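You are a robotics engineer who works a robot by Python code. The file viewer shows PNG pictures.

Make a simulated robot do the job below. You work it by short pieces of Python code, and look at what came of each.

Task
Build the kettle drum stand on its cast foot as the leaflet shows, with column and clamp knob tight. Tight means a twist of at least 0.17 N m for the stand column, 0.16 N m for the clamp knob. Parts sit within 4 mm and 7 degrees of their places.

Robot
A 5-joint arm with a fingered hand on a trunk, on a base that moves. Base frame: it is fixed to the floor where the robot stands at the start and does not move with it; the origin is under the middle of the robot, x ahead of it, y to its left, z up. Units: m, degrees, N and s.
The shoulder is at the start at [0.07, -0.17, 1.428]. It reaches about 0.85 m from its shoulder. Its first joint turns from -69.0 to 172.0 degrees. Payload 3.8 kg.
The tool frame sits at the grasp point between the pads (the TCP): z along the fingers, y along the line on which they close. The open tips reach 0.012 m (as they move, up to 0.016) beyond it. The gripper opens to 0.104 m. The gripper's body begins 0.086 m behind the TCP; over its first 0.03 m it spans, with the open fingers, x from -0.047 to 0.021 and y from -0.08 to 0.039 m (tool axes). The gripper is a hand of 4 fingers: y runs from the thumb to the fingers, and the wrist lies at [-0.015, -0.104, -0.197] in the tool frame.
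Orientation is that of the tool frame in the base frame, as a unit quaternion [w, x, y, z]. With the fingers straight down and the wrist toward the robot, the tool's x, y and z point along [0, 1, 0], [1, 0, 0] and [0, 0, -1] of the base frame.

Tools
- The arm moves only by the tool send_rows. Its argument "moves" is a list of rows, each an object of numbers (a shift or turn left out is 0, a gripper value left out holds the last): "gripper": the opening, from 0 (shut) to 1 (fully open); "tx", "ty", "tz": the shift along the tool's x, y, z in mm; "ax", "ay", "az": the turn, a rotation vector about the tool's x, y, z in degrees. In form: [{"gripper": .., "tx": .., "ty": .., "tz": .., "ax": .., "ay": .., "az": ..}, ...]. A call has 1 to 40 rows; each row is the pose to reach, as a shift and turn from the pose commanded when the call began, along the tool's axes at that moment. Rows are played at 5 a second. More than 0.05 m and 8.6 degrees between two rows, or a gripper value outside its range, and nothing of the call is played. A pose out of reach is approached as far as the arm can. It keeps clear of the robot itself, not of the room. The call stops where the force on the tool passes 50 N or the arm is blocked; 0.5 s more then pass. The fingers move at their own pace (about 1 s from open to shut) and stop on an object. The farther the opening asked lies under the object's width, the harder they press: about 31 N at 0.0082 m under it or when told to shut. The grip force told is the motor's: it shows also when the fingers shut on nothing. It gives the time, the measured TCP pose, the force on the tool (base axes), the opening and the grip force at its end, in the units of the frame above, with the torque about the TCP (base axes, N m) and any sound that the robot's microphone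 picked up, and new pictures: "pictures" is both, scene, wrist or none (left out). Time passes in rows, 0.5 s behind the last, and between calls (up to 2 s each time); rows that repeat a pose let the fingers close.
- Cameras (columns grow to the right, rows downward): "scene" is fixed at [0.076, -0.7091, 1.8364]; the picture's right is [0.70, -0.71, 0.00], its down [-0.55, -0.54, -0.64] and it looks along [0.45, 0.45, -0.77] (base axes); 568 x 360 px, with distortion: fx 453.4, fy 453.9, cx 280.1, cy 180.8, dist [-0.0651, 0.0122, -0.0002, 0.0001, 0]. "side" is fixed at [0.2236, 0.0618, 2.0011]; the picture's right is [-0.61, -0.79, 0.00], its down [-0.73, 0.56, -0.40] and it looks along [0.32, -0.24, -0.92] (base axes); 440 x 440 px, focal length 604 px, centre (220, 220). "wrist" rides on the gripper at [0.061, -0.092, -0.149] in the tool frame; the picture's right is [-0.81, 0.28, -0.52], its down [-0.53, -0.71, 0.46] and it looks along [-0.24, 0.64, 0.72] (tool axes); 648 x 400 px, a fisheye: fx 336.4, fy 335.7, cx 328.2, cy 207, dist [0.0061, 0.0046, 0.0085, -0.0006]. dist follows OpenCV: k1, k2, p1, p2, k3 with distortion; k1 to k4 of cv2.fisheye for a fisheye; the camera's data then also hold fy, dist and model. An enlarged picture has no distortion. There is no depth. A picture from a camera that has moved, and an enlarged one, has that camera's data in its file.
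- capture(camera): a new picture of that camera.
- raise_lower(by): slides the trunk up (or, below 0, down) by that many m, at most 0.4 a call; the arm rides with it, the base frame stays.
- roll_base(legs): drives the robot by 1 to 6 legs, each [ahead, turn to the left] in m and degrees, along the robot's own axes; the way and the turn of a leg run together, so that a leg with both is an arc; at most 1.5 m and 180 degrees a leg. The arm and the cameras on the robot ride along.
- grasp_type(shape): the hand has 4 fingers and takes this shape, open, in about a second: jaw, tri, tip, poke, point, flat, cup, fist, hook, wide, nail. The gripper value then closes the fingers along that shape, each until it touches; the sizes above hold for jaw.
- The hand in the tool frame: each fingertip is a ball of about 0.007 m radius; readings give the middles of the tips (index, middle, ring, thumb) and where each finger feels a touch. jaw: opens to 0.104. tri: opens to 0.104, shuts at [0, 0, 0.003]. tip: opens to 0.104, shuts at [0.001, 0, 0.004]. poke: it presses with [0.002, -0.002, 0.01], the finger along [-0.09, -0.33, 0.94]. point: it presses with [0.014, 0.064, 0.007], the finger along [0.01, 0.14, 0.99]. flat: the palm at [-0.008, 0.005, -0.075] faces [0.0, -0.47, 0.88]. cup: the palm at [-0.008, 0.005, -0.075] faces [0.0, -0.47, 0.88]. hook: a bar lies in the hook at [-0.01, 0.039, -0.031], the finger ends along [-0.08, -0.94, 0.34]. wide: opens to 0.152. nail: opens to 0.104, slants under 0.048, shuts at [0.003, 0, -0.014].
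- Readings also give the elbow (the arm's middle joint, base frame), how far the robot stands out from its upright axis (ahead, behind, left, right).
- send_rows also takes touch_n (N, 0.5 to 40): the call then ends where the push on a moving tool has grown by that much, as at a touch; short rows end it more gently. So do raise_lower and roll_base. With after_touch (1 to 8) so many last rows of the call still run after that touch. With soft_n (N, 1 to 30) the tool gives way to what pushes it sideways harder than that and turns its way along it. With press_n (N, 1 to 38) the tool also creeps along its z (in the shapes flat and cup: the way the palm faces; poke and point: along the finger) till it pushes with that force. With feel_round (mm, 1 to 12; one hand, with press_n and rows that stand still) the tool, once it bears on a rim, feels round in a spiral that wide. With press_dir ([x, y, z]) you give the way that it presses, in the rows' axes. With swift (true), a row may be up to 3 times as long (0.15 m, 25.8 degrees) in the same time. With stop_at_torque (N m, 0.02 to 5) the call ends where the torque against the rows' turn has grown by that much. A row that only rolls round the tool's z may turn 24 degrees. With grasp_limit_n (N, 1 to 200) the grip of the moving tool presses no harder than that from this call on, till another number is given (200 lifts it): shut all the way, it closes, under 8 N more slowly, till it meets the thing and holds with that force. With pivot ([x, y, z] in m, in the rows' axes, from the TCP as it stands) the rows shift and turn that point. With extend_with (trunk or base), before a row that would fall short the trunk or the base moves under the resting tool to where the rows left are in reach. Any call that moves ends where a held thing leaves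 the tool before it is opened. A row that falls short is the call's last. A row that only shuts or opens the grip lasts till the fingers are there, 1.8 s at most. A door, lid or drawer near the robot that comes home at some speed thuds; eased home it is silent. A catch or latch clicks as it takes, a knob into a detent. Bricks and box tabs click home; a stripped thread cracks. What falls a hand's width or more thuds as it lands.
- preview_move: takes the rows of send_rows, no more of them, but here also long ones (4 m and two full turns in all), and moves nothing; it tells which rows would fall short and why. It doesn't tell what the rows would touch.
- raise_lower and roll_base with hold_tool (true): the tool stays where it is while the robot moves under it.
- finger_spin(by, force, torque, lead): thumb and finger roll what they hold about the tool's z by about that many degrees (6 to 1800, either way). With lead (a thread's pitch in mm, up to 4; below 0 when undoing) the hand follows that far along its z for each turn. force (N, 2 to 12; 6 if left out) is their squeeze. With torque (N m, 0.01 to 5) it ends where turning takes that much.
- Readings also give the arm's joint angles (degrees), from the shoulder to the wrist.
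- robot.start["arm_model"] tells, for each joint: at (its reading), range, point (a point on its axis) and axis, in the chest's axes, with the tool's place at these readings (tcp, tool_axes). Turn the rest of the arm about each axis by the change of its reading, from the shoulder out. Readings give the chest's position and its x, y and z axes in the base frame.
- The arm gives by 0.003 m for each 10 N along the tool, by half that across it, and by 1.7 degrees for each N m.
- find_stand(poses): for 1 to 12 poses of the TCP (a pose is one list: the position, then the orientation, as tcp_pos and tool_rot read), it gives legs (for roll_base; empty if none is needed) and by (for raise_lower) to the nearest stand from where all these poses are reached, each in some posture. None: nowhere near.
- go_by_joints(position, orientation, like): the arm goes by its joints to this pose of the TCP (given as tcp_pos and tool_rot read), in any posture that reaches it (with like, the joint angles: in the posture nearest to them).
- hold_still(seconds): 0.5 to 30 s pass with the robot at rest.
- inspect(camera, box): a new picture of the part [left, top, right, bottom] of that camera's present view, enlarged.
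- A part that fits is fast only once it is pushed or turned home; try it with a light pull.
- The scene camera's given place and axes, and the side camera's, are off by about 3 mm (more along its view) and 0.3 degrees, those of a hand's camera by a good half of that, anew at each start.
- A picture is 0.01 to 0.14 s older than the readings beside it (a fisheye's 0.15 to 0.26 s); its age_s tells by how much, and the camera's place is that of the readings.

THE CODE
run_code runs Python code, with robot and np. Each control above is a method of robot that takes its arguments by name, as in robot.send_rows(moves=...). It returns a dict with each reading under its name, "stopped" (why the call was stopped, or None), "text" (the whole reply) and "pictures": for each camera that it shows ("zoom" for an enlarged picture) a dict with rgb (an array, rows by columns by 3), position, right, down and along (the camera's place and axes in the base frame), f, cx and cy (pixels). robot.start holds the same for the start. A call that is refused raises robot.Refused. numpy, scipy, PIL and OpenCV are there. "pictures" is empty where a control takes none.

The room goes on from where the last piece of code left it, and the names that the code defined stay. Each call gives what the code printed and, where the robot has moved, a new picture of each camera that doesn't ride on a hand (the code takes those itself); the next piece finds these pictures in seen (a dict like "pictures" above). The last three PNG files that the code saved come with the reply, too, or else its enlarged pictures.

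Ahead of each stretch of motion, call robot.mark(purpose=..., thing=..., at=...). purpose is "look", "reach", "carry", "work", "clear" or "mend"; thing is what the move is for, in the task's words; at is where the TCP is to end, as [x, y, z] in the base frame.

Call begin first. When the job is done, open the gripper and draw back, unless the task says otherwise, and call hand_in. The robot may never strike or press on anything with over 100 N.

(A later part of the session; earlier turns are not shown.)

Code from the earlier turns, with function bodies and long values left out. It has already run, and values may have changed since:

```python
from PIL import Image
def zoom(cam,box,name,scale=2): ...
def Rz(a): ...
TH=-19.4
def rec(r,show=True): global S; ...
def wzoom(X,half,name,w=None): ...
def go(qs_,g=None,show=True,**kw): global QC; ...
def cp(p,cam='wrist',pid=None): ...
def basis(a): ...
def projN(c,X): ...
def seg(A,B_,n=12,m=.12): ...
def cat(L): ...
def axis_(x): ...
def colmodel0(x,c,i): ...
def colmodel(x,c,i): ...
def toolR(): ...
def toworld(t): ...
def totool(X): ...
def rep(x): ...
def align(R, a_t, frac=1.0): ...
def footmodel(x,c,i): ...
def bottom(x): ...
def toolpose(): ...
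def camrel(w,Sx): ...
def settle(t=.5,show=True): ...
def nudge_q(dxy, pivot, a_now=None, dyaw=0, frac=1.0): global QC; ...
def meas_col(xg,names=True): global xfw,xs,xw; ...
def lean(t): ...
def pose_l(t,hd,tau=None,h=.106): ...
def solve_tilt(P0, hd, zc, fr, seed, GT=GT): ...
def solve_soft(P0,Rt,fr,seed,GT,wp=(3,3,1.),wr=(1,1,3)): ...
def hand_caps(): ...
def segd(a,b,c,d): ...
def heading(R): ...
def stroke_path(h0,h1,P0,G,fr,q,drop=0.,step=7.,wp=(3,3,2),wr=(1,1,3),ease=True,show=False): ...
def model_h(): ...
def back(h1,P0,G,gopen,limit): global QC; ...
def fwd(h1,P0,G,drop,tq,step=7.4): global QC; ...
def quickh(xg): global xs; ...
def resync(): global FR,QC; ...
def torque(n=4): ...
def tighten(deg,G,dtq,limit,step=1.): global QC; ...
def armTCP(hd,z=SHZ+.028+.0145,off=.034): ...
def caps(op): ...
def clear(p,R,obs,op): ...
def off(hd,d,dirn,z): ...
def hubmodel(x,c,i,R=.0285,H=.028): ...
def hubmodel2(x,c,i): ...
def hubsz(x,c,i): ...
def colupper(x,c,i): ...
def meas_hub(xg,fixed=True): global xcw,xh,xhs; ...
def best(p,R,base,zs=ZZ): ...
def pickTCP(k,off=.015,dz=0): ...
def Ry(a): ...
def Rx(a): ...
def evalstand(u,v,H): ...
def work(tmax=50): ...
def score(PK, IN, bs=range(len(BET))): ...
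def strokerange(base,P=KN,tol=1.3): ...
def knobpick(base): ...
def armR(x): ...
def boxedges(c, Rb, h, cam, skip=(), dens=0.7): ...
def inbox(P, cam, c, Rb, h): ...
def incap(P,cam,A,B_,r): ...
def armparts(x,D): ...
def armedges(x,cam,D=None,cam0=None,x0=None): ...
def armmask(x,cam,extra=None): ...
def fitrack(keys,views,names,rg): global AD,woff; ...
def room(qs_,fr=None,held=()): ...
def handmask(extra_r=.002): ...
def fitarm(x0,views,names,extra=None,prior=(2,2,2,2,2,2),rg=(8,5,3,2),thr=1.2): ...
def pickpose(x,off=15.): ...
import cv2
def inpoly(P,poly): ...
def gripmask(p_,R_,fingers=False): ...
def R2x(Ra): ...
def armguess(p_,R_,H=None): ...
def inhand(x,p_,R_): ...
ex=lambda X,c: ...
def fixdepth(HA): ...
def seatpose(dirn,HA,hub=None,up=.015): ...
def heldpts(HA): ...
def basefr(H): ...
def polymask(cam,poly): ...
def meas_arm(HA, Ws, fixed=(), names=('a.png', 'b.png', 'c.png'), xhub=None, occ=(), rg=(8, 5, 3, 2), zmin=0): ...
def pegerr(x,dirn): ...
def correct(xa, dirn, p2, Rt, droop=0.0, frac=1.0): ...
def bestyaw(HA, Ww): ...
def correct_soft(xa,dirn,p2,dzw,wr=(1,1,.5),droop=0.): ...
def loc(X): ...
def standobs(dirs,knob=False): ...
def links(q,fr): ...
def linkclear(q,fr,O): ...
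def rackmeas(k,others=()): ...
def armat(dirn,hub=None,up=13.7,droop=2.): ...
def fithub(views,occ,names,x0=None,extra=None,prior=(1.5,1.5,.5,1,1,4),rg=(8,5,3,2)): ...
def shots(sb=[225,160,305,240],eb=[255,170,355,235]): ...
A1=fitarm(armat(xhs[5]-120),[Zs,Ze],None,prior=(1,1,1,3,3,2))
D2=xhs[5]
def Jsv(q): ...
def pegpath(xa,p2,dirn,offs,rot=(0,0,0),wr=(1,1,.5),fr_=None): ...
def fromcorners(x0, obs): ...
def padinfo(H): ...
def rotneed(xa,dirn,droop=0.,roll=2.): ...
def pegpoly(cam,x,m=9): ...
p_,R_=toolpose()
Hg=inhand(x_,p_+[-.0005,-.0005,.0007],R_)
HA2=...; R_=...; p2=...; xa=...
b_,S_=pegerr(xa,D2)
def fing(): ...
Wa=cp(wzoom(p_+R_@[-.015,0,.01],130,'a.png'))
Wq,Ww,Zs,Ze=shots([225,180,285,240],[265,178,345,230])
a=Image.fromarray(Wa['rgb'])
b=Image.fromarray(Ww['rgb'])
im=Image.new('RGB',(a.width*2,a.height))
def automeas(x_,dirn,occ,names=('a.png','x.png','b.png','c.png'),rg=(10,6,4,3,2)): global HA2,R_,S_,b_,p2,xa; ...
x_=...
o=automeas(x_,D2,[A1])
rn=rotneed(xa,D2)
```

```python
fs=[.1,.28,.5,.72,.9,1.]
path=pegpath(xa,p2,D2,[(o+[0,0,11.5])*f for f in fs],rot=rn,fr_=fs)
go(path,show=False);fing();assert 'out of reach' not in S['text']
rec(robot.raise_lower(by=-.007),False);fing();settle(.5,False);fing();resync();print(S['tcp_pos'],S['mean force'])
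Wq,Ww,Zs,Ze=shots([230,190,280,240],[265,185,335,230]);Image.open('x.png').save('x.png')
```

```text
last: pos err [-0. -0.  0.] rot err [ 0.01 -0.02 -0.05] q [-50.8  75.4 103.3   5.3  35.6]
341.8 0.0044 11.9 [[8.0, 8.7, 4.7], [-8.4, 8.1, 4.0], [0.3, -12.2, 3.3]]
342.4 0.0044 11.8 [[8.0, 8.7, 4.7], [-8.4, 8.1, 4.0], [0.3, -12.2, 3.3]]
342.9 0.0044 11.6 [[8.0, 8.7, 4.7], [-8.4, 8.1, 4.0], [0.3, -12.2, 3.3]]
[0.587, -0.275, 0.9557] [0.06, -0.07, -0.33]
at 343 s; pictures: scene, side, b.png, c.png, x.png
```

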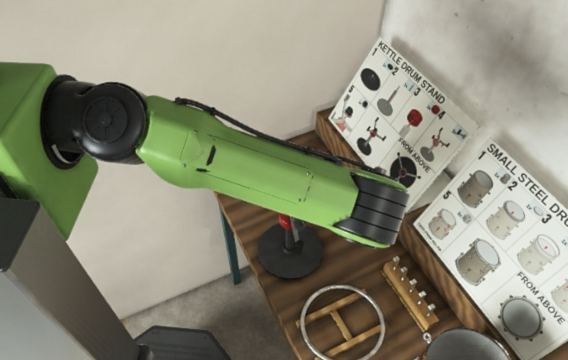

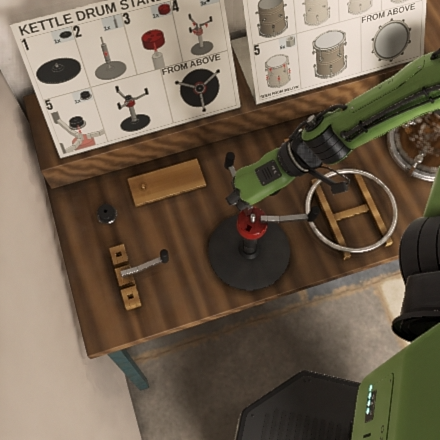

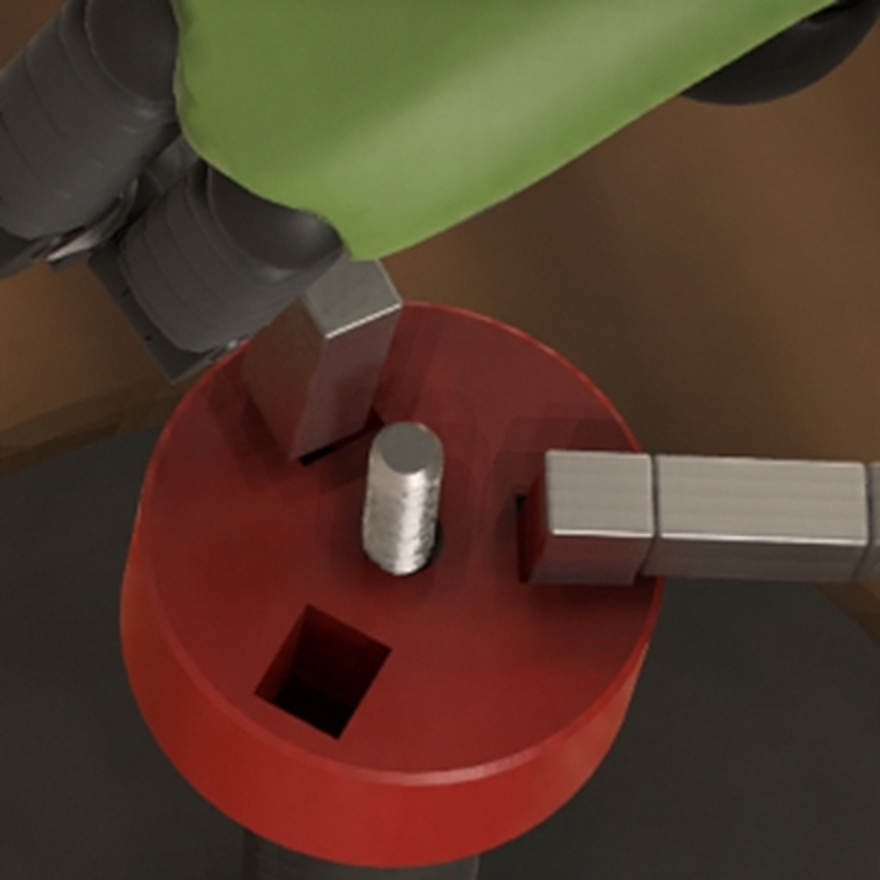

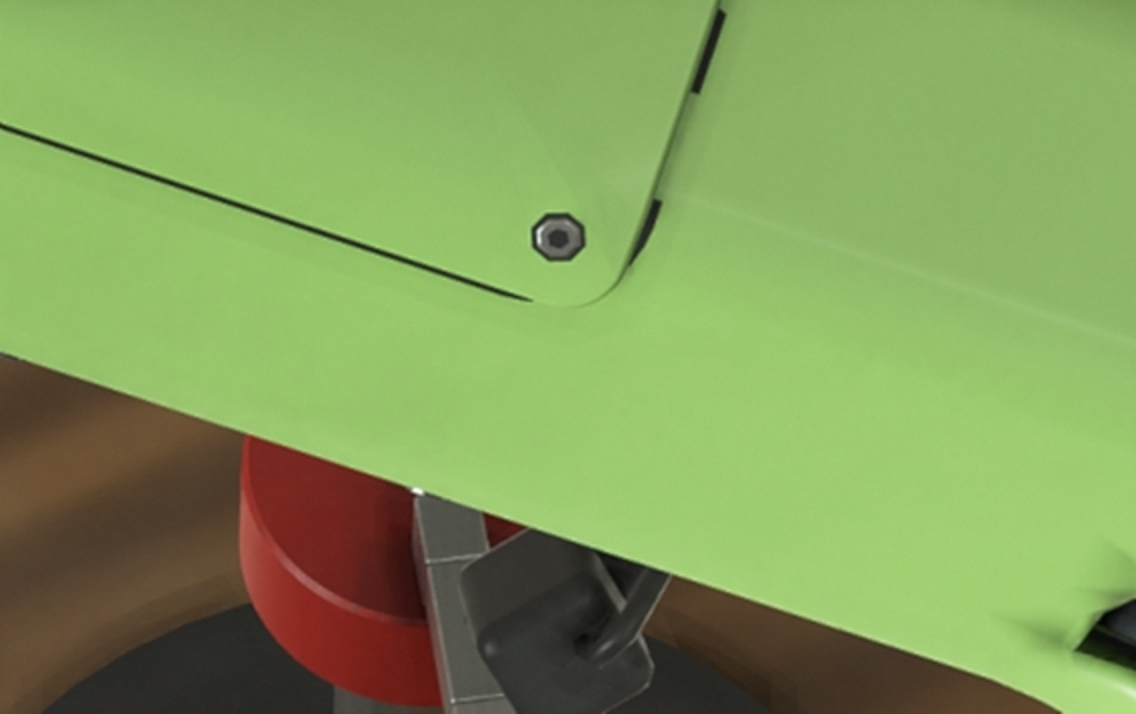

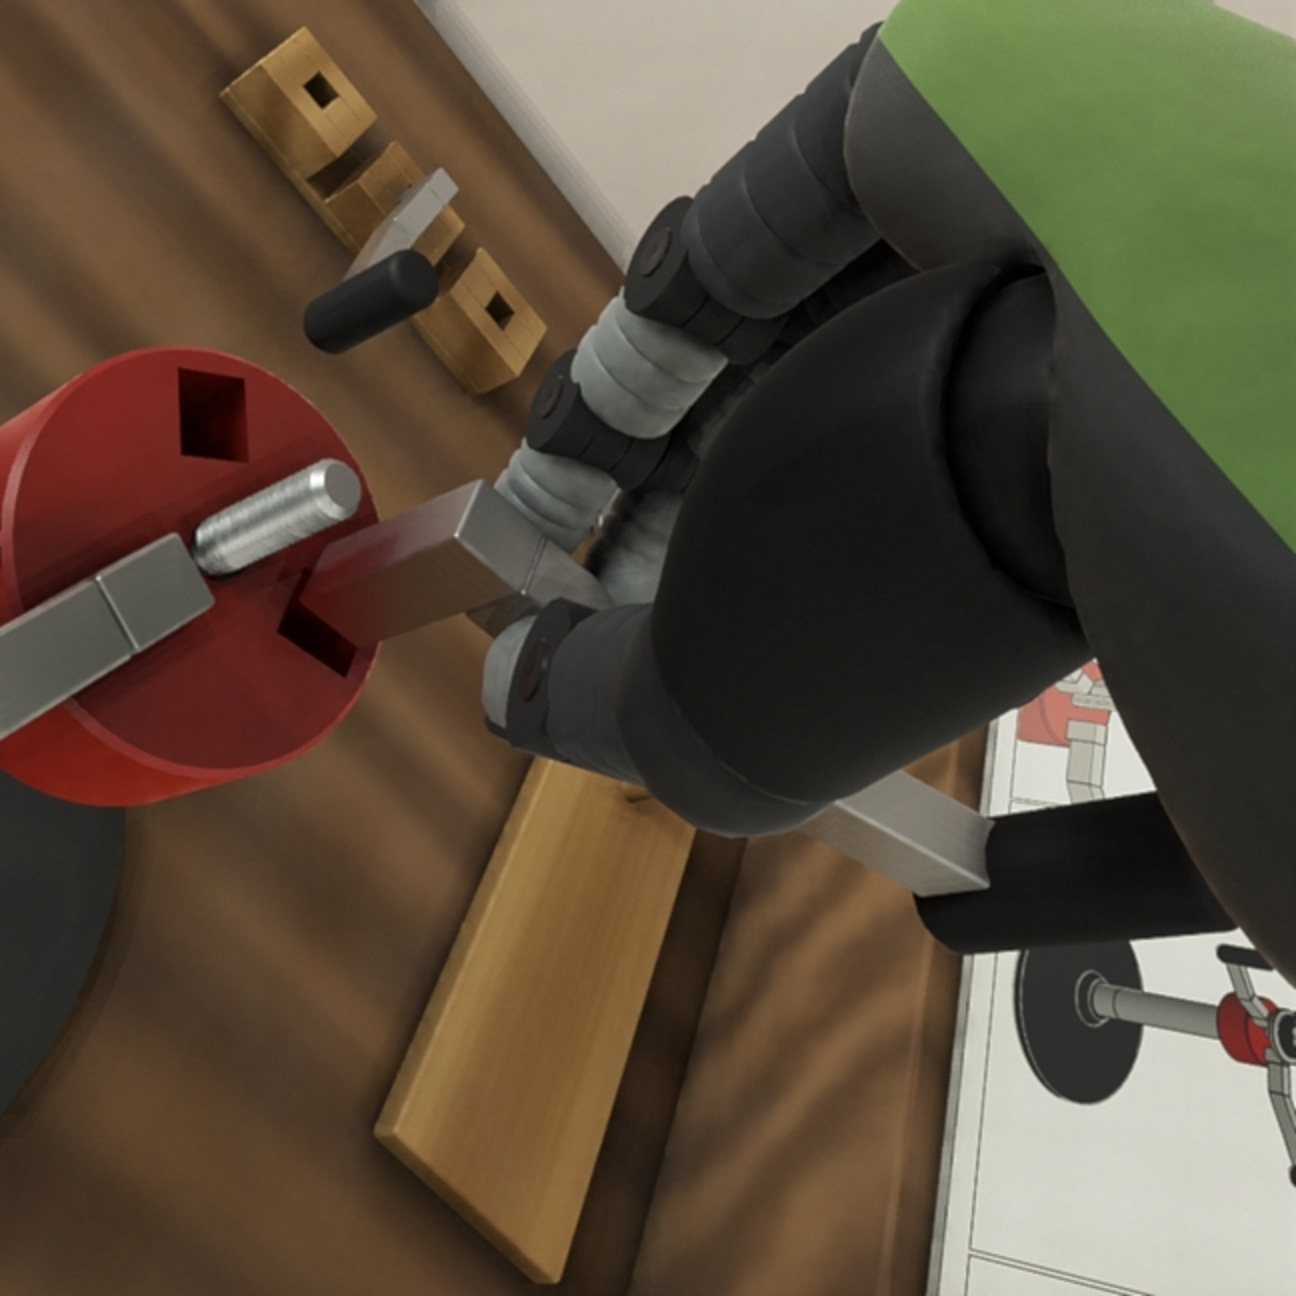

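```python
p_,R_=toolpose()
x_=fromcorners(armguess(p_,R_,HA2),[(Zs,(326,337),(-6,5,0)),(Zs,(402,303),(-6,-5,0)),(Zs,(291,458),(-6,5,-33)),(Zs,(370,421),(-6,-5,-33)),(Ww,(483,479),(-6,5,0)),(Ww,(456,535),(-6,-5,0)),(Ww,(299,601),(-6,-5,-33)),(Ww,(360,649),(6,-5,-33)),(Ww,(989,887),(82,-5,18.3))])
ps=[(300,290),(345,262),(385,255),(410,300),(378,420),(292,466),(245,385),(255,345)]
Wn=cp(wzoom(p_+R_@[.02,0,.018],45,'y.png'))
xa,HA2,p2,R_,xw=meas_arm(bestyaw(inhand(x_,p_,R_),Ww),[Wq,Ww],[(Zs,ps)],names=('a.png','x.png','b.png'),occ=[A1],rg=(8,5,3,2));b_,S_=pegerr(xa,D2);padinfo(HA2)
Image.open('y.png').save('y.png')
```

```text
corner fit [ 573.  -274.6  955.7    8.3   -1.9    3.6] 4.1
yaw start 0.34999999999999254
fit [ 557.   -272.14  917.01   -1.35   -2.75   12.55] sd [0.05 0.05 0.08 0.13 0.12 0.13] inliers 136 of 147
wrist offset [-0.7096 -0.4039  0.7161] socket heading 12.553250597904405
fit [ 573.05 -274.56  955.46    8.59   -1.52    3.92] sd [0.03 0.03 0.03 0.04 0.05 0.06] inliers 237 of 272
fit [ 573.14 -274.5   955.36    8.58   -1.53    3.97] sd [0.03 0.02 0.03 0.04 0.05 0.06] inliers 246 of 288
in hand [12.2882 -0.2    -3.1207] [ 3.5834 14.3     1.8794]
peg end - socket (radial, tangential, up) mm [-1.1115  2.312   4.7302] yaw -3.89 droop -1.53 roll 3.97
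finger balls in the arm frame (along, across, up): [[5.7, 9.5, -6.0], [21.5, 9.3, -1.3], [13.7, -11.3, -3.9]]
at 343 s; pictures: x.png, b.png, y.png
```

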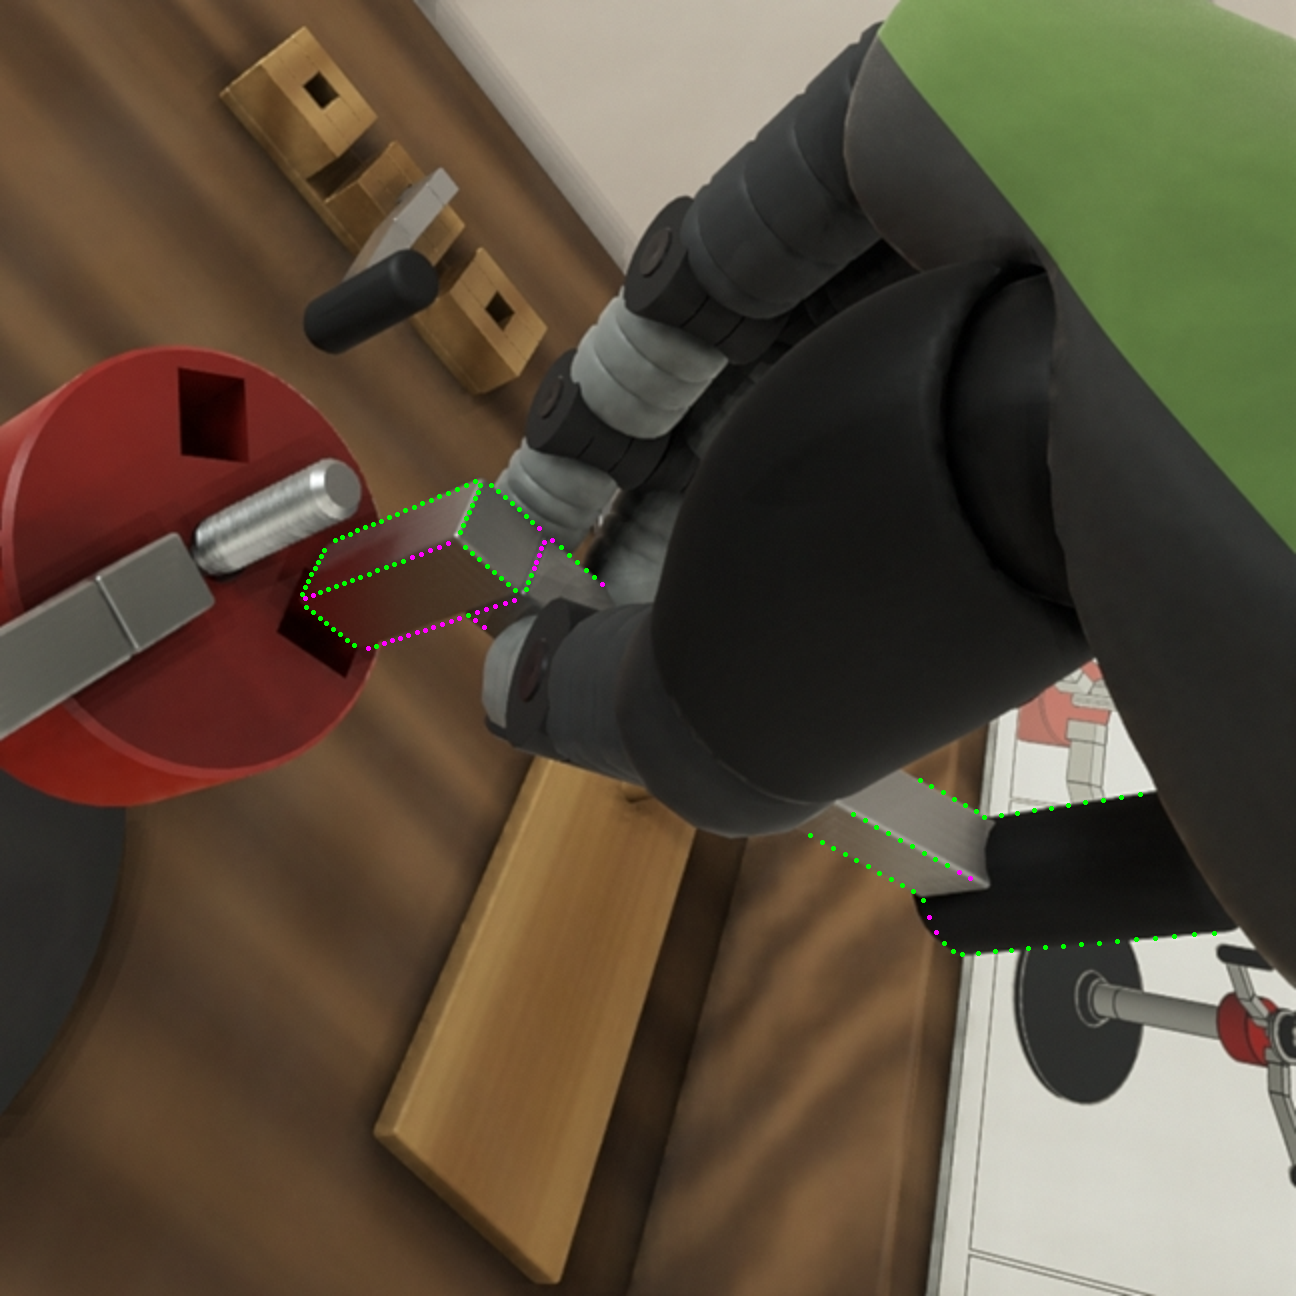

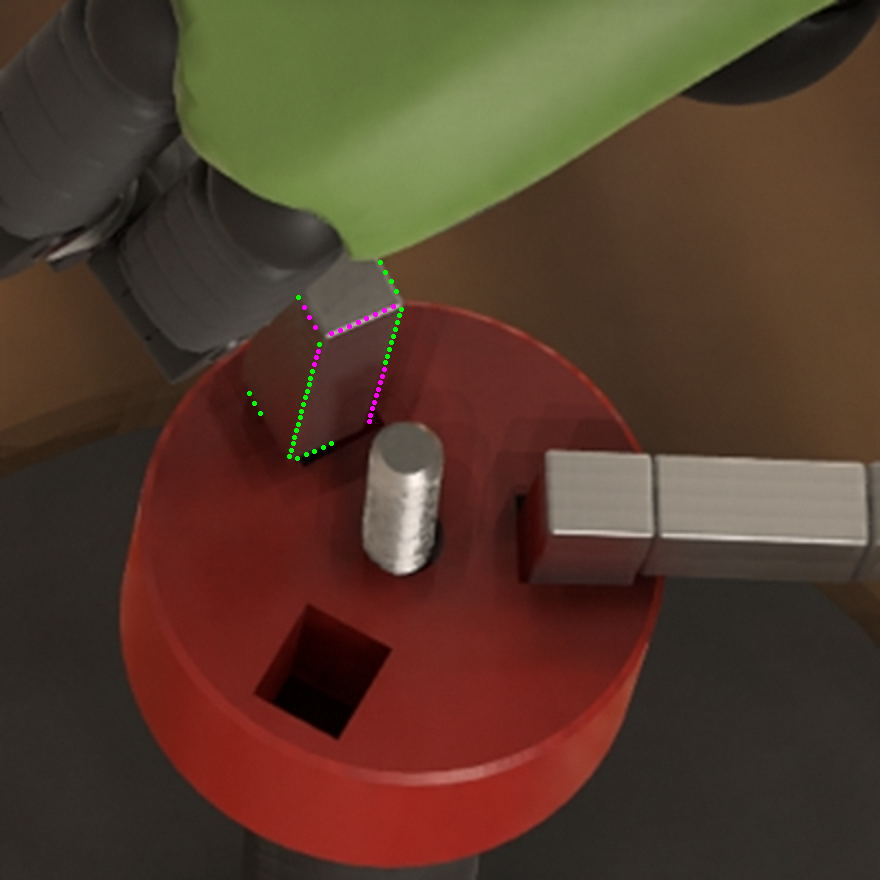

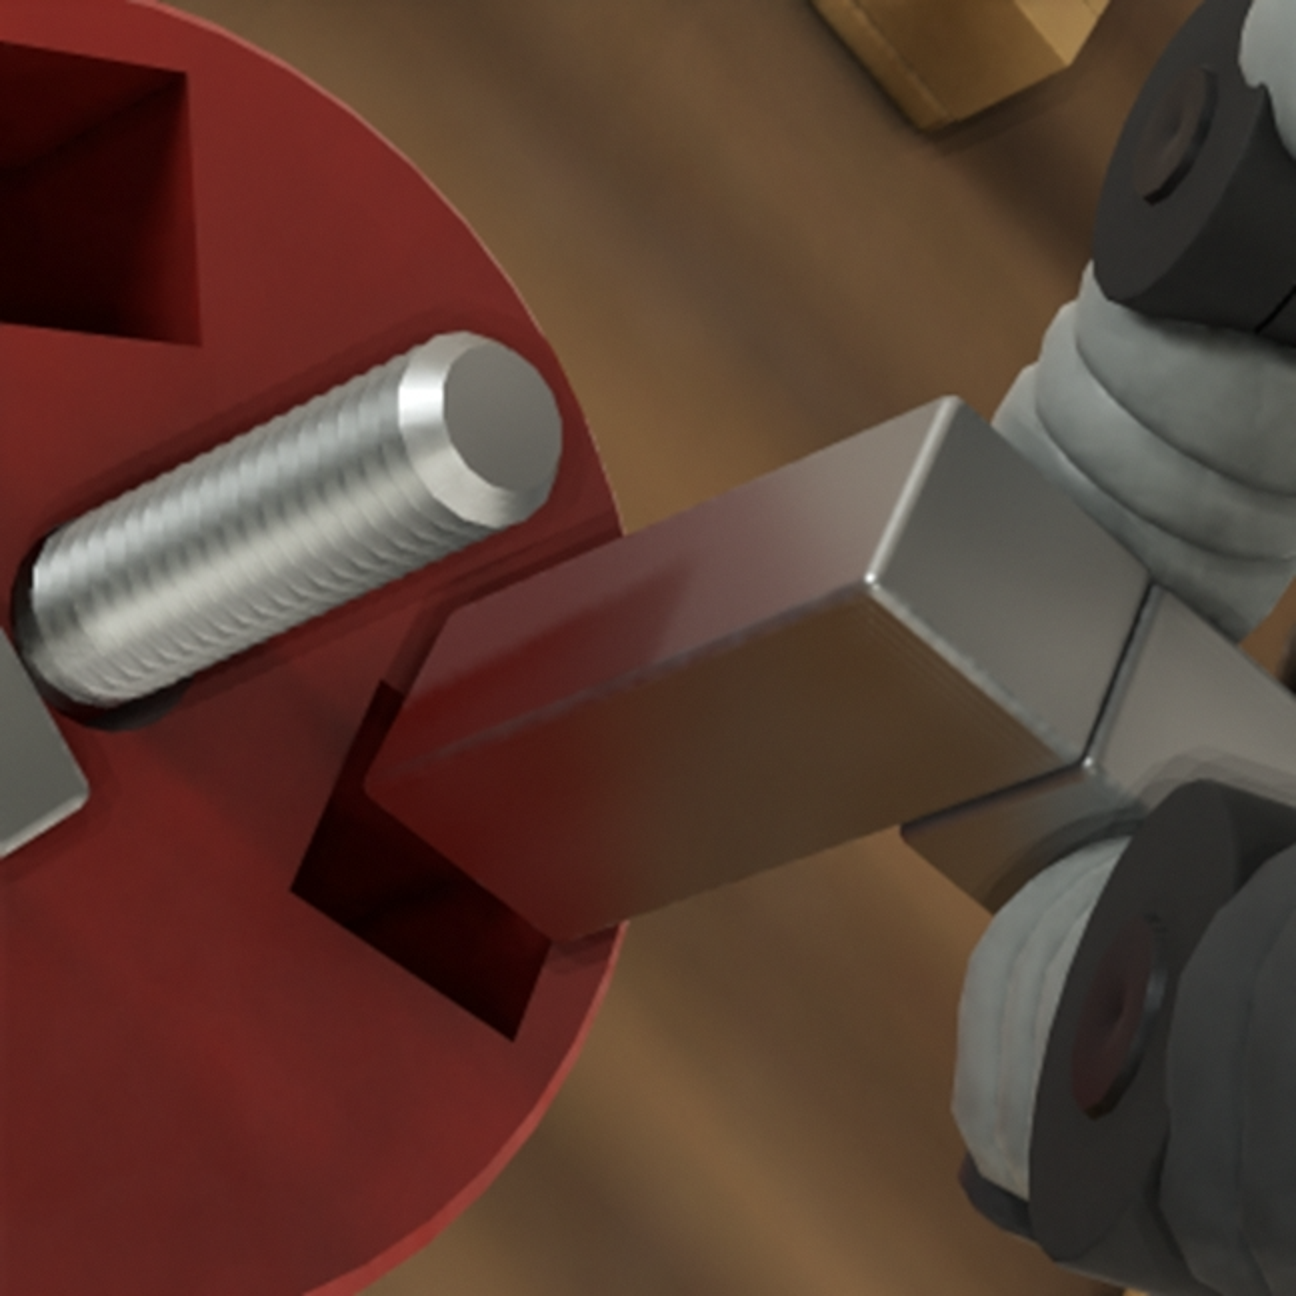

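```python
o=Rz(TH+D2).T@(S_-b_)*1000;rn=rotneed(xa,D2,droop=-.8,roll=3.)
for g in(9,6,4,2,0,-3): print(g,end=' ');pegpath(xa,p2,D2,[o+[0,0,g]],rot=rn,wr=(1,1,1.2))
```

```text
9 last: pos err [-0.   -0.    0.01] rot err [ 0.25 -0.47 -0.2 ] q [-51.9  78.3 102.5   7.8  35.1]
6 last: pos err [-0.   -0.01  0.03] rot err [ 0.87 -1.5  -0.66] q [-51.3  76.4 102.5   7.4  33.2]
4 last: pos err [-0.   -0.01  0.05] rot err [ 1.28 -2.15 -0.97] q [-50.9  75.1 102.4   7.3  32. ]
2 last: pos err [-0.01 -0.01  0.06] rot err [ 1.68 -2.77 -1.26] q [-50.5  73.9 102.3   7.2  30.8]
0 last: pos err [-0.01 -0.01  0.07] rot err [ 2.07 -3.36 -1.56] q [-50.1  72.7 102.2   7.1  29.6]
-3 last: pos err [-0.01 -0.01  0.08] rot err [ 2.61 -4.21 -2.01] q [-49.5  70.9 101.9   7.   28. ]
at 343 s; pictures: none, as the robot has not moved
```

```python
fs=[.3,.7,1.];rn=rotneed(xa,D2,droop=-.3,roll=2.6)
path=pegpath(xa,p2,D2,[(o+[0,0,8.5])*f for f in fs],rot=rn,wr=(1,1,1.2),fr_=fs)
go(path,show=False);fing()
rec(robot.raise_lower(by=-.0065),False);fing();settle(.5,False);fing();resync();print(S['tcp_pos'],S['mean force'])
Wq,Ww,Zs,Ze=shots([230,190,280,240],[265,185,335,230]);p_,R_=toolpose();Wn=cp(wzoom(p_+R_@[.02,0,.018],45,'y.png'))
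xa,HA2,p2,R_,xw=meas_arm(bestyaw(HA2,Ww),[Wq,Ww],[(Zs,ps)],names=('a.png','x.png','b.png'),occ=[A1],rg=(6,4,3,2));b_,S_=pegerr(xa,D2);padinfo(HA2)
Image.open('y.png').save('y.png')
```

```text
last: pos err [-0.   -0.    0.03] rot err [ 0.62 -1.1  -0.47] q [-51.8  78.1 102.6   7.4  35. ]
!! joints differ [-0.0019  0.0329 -0.3468  0.8741  0.2298] None
344.0 0.0044 12.0 [[8.0, 8.7, 4.7], [-8.4, 8.1, 4.0], [0.3, -12.2, 3.3]]
344.6 0.0042 12.0 [[8.6, 9.3, 3.8], [-8.4, 8.1, 4.0], [-0.6, -12.5, 3.4]]
345.1 0.0042 12.0 [[8.6, 9.3, 3.8], [-8.4, 8.1, 4.0], [-0.6, -12.5, 3.4]]
[0.5881, -0.2768, 0.9522] [0.02, -0.12, -1.0]
yaw start -0.35000000000000675
fit [ 555.78 -273.36  917.08   -1.63   -3.1    12.12] sd [0.05 0.06 0.08 0.14 0.13 0.17] inliers 122 of 131
wrist offset [0.5112 0.8184 0.6382] socket heading 12.11826502508957
fit [ 573.99 -276.28  952.53   12.53   -1.35    3.54] sd [0.02 0.03 0.03 0.04 0.05 0.07] inliers 236 of 276
fit [ 573.93 -276.34  952.62   12.53   -1.34    3.5 ] sd [0.03 0.03 0.03 0.04 0.05 0.07] inliers 217 of 248
in hand [12.7671 -0.382  -3.2841] [ 3.7454 14.1871  1.4305]
peg end - socket (radial, tangential, up) mm [-0.362   0.3657  1.9637] yaw 0.06 droop -1.34 roll 3.50
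finger balls in the arm frame (along, across, up): [[5.5, 10.2, -5.2], [22.0, 9.3, -1.3], [15.0, -11.4, -3.9]]
at 345 s; pictures: scene, side, x.png, b.png, y.png
```

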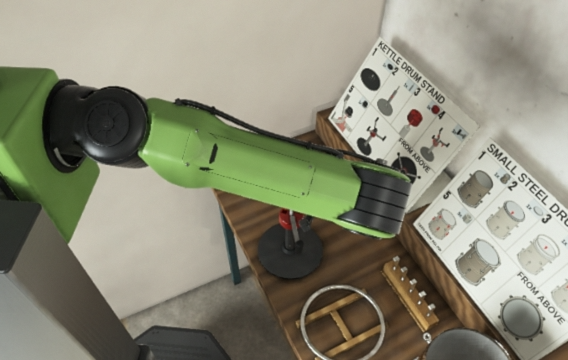

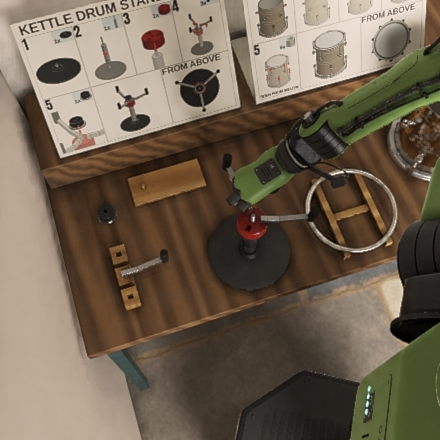

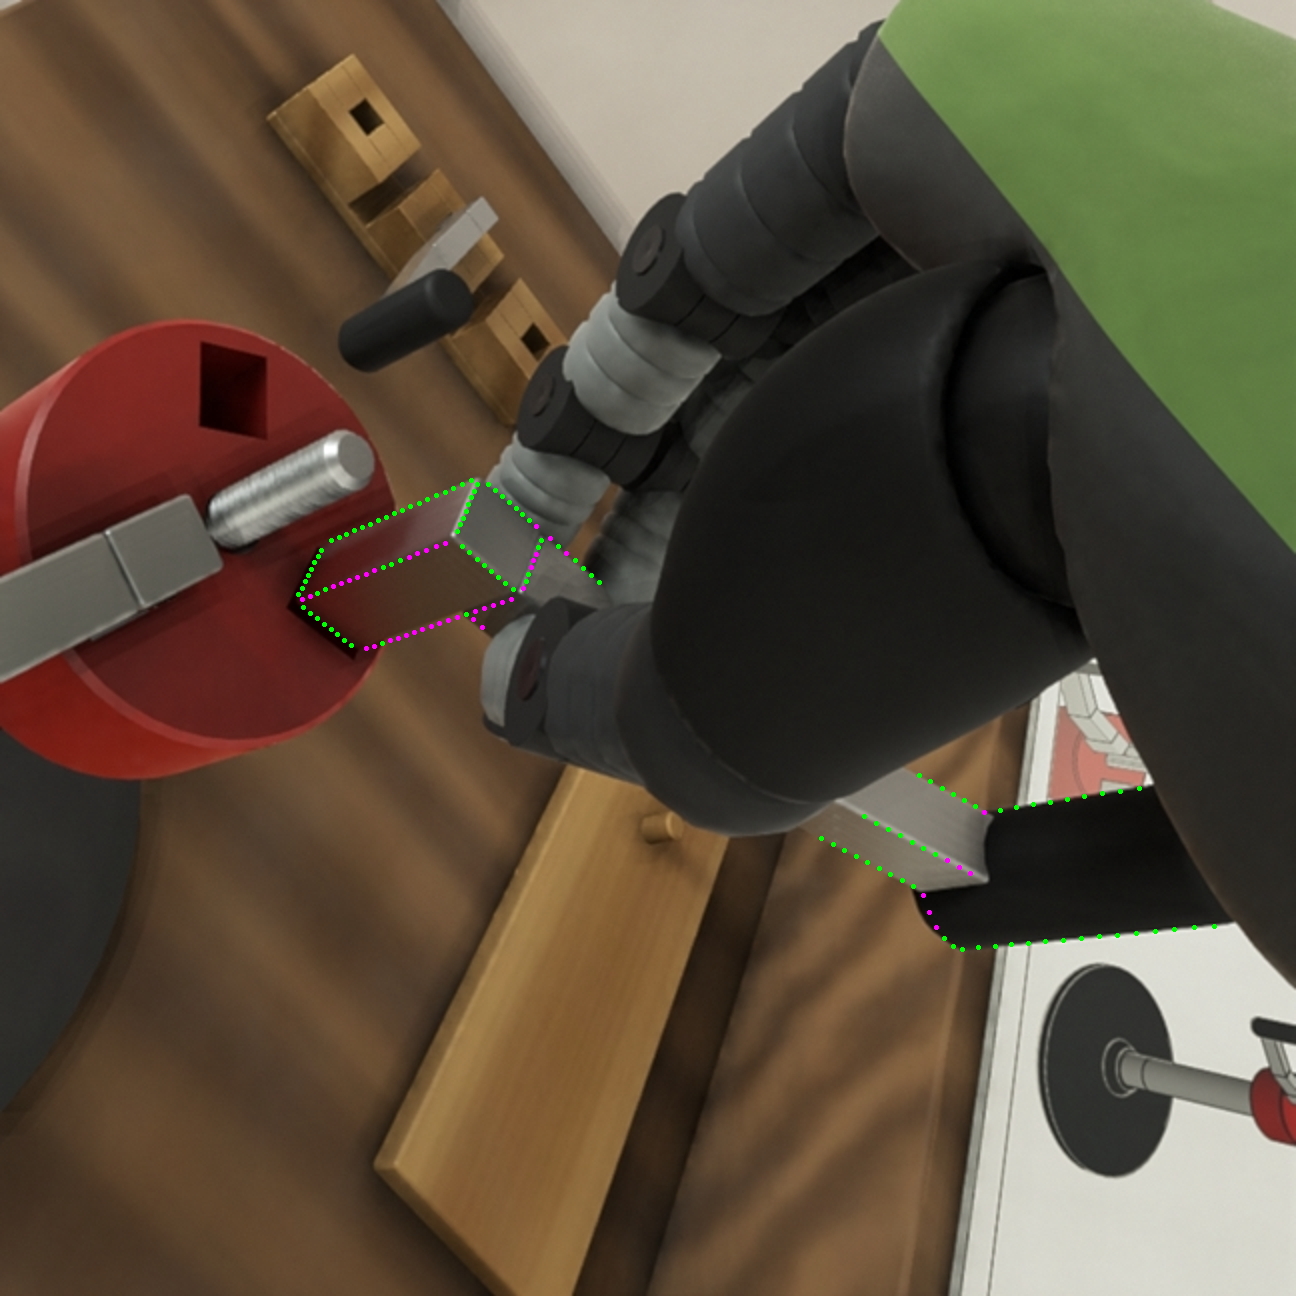

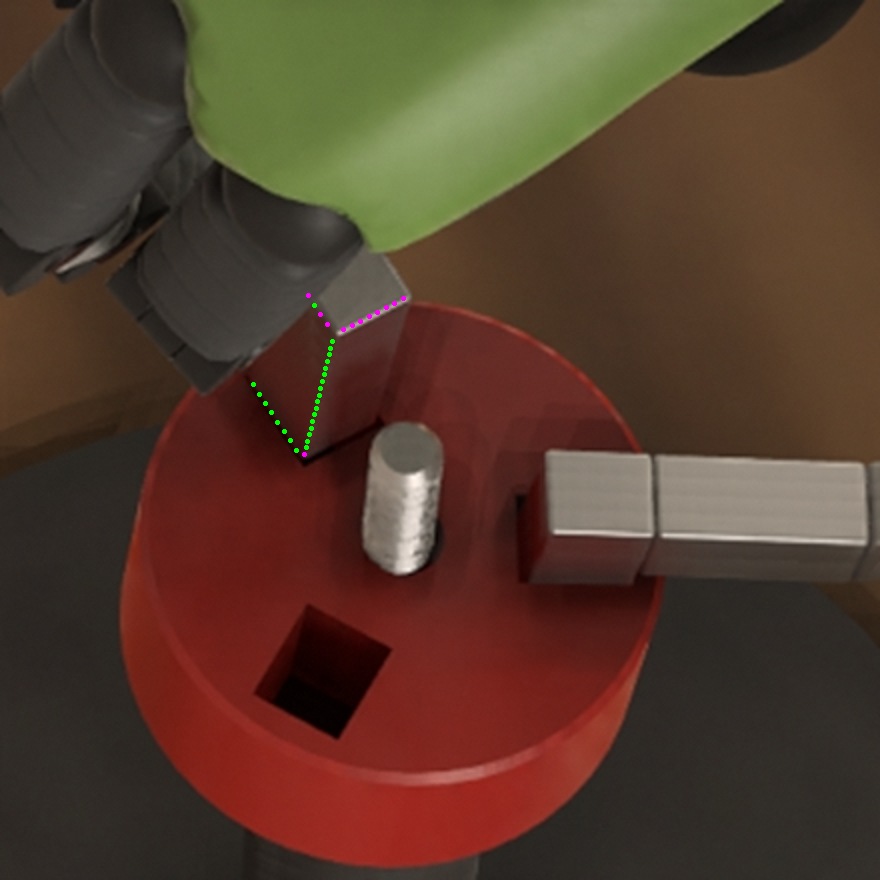

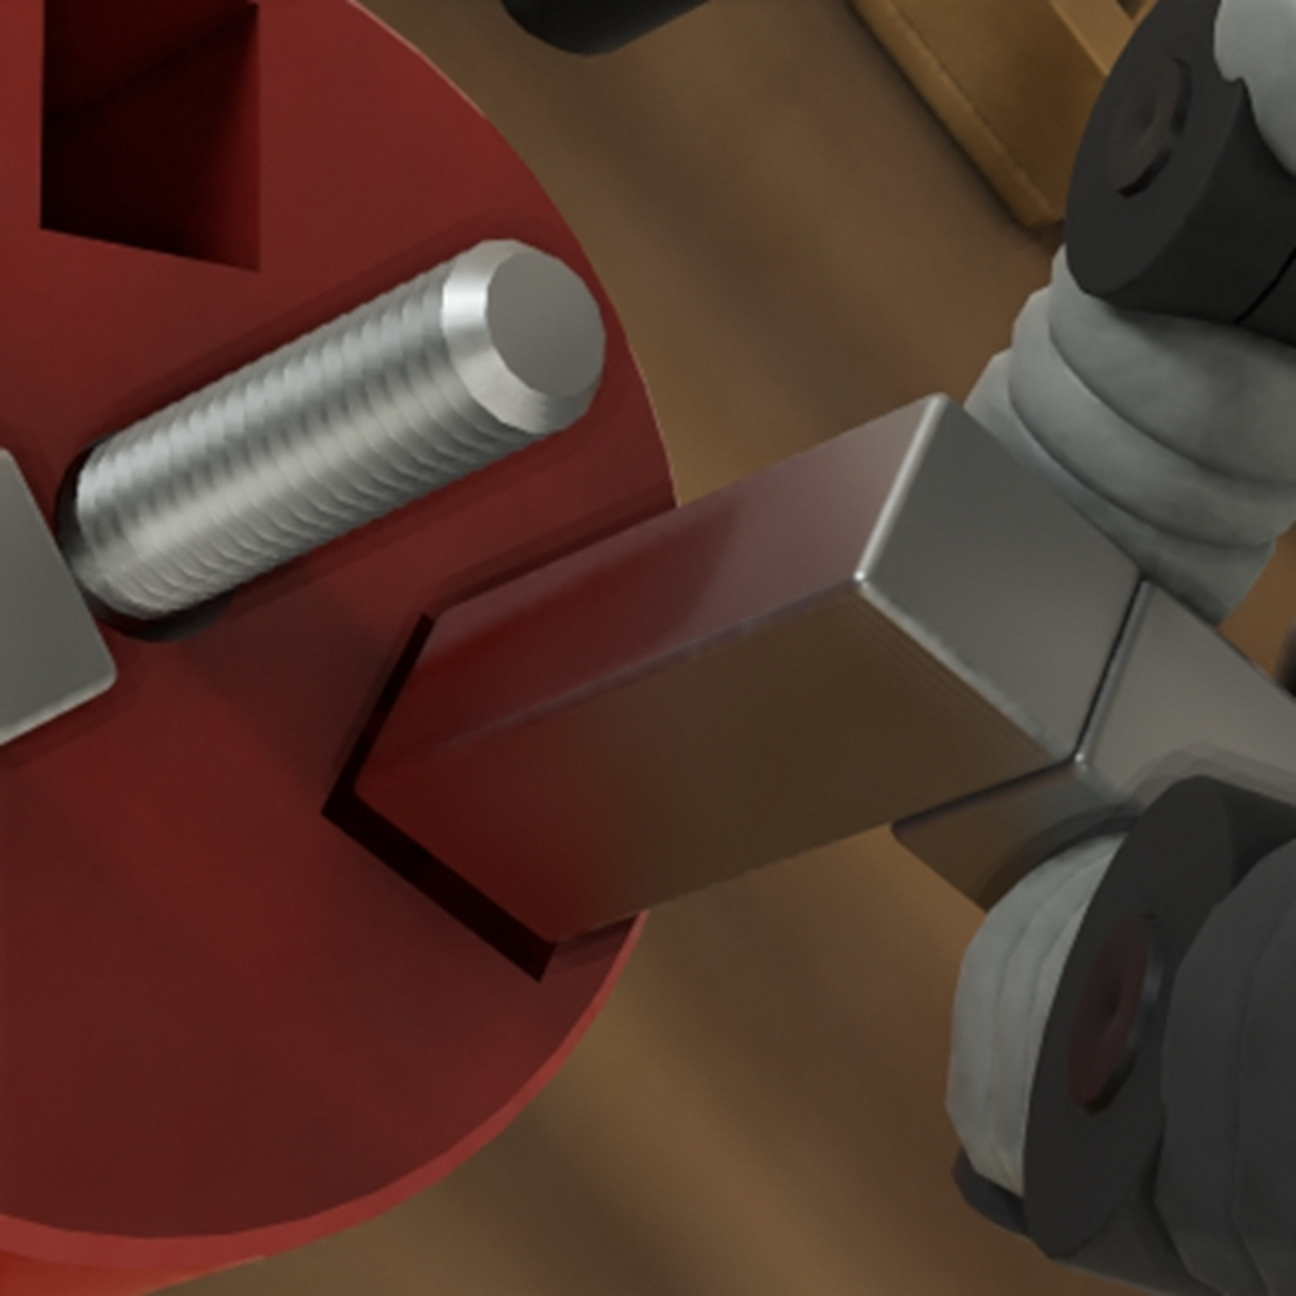

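```python
robot.mark(purpose='carry',thing='second arm',at=[0.588,-0.277,0.931])
path=pegpath(xa,p2,D2,[(.3,-.3,-.5),(.3,-.3,-2),(.3,-.3,-3.6)],rot=(0,0,0),wr=(1,1,1.2))
go(path,show=False,touch_n=2.5);fing();print(S['stopped'],S['contact_force'],S['tcp_pos'])
p_,R_=toolpose();Wn=cp(wzoom(p_+R_@[.02,0,.018],45,'y.png'));Zs=cp(zoom('side',[235,198,265,228],'b.png'),'side')
```

```text
last: pos err [-0.   -0.    0.03] rot err [ 0.68 -1.21 -0.54] q [-51.1  75.8 102.3   7.8  32.9]
!! joints differ [-0.1999  0.1158  0.2161 -0.7176 -0.2217] None
346.2 0.0037 11.9 [[8.6, 9.3, 3.8], [-8.4, 8.1, 4.0], [-0.6, -12.5, 3.4]]
None [0.2, 0.5, 0.3] [0.5875, -0.2789, 0.9501]
at 346 s; pictures: scene, side, y.png, b.png
```

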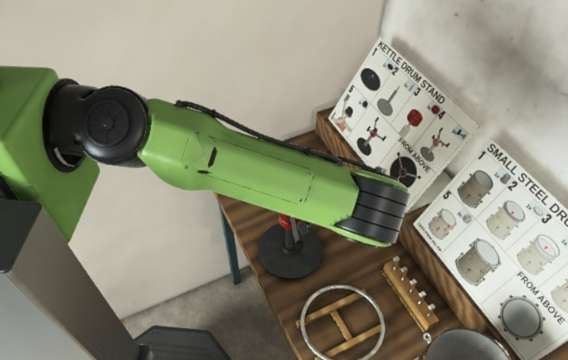

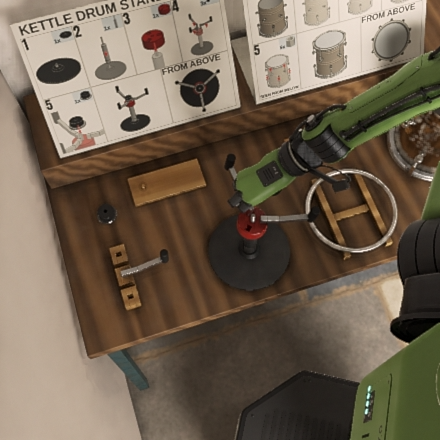

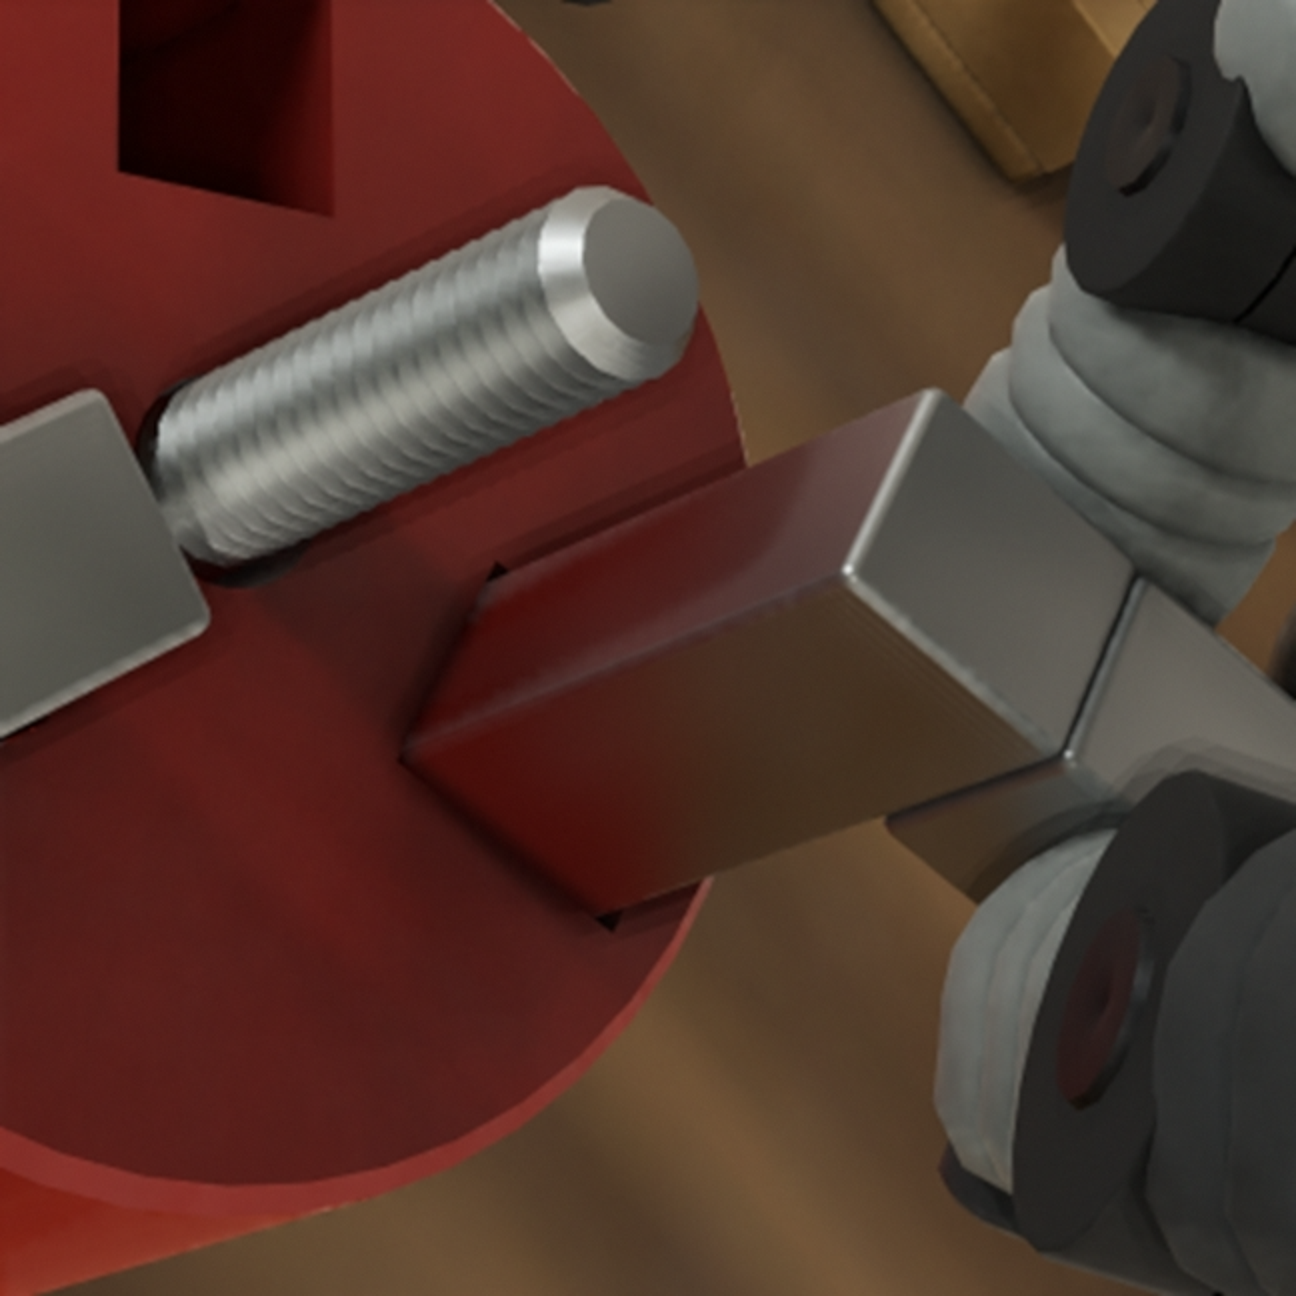

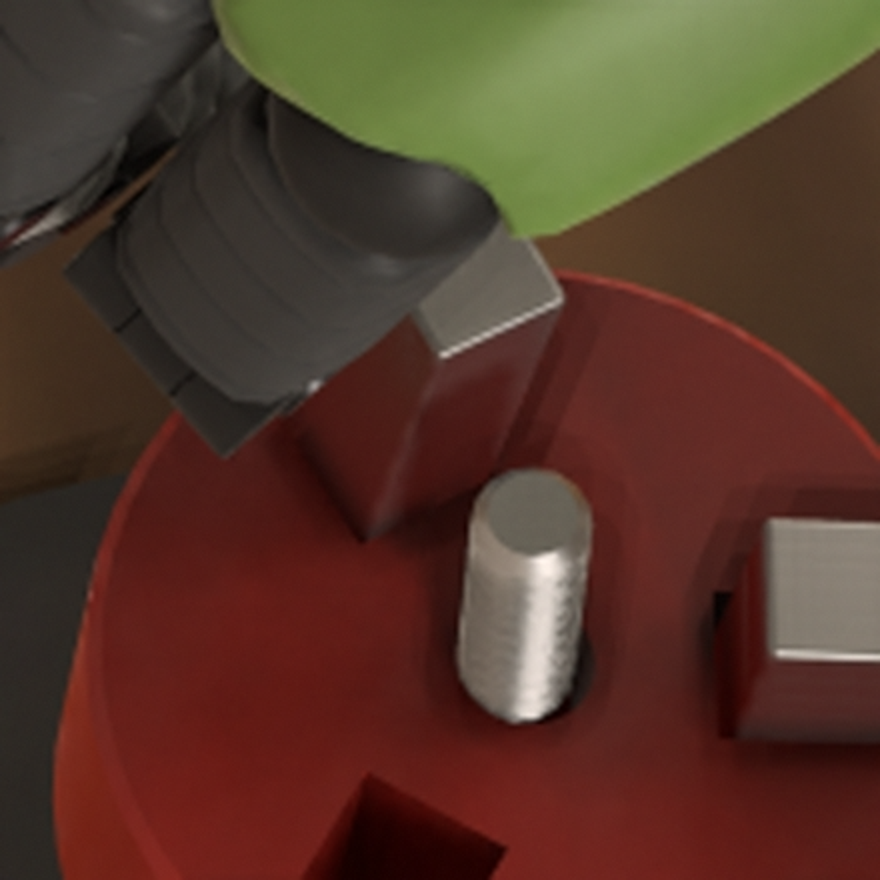

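```python
rec(robot.raise_lower(by=-.021,touch_n=4),False);print(S['stopped'],S['contact_force'],S['tcp_pos']);settle(.5);resync()
Wq,Ww,Zs,Ze=shots([225,180,295,250],[265,185,335,230]);Image.open('b.png').save('b.png');Image.open('a.png').save('a.png')
```

```text
the force on the tool changed by as much as was asked; the commanded pose is now the measured one [1.0, -0.4, 2.9] [0.587, -0.2772, 0.9308]
time: 348.7
tcp_pos: [0.587, -0.2772, 0.9309]
tool_rot: [0.149, 0.053, 0.986, 0.056]
contact_force: [0.8, -0.3, 2.9]
mean force: [0.89, -0.28, 1.94]
wrist_torque: [0.01, 0.02, -0.01]
grip_width: 0.0038
gripper_force: 12.3
shape: tri
fingertips: [[0.0086, 0.0093, 0.0038], [-0.0084, 0.0081, 0.004], [-0.0247, -0.0038, -0.0661], [-0.0006, -0.0125, 0.0034]]
touch: [[0.0093, 0.0053, 0.0051], [-0.0079, 0.0028, 0.0031], -, [-0.0003, -0.0062, 0.0032]]
joint angles: [-51.2, 76.4, 0.0, 102.6, 0.0, 7.1, 33.2]
elbow: [0.4101, -0.5408, 1.3298]
trunk travel left (down, up): [-0.852, 0.088]
robot x, y, heading: [0.077, -0.172, 39.5]
stands out: [0.366, 0.272, 0.309, 0.565]
chest position: [0.0738, -0.1744, 1.3989]
chest axes: [[0.7711, 0.6367, 0.0], [-0.6367, 0.7711, 0.0002], [0.0001, -0.0002, 1.0]]
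at 349 s; pictures: scene, side, c.png, b.png, a.png
```

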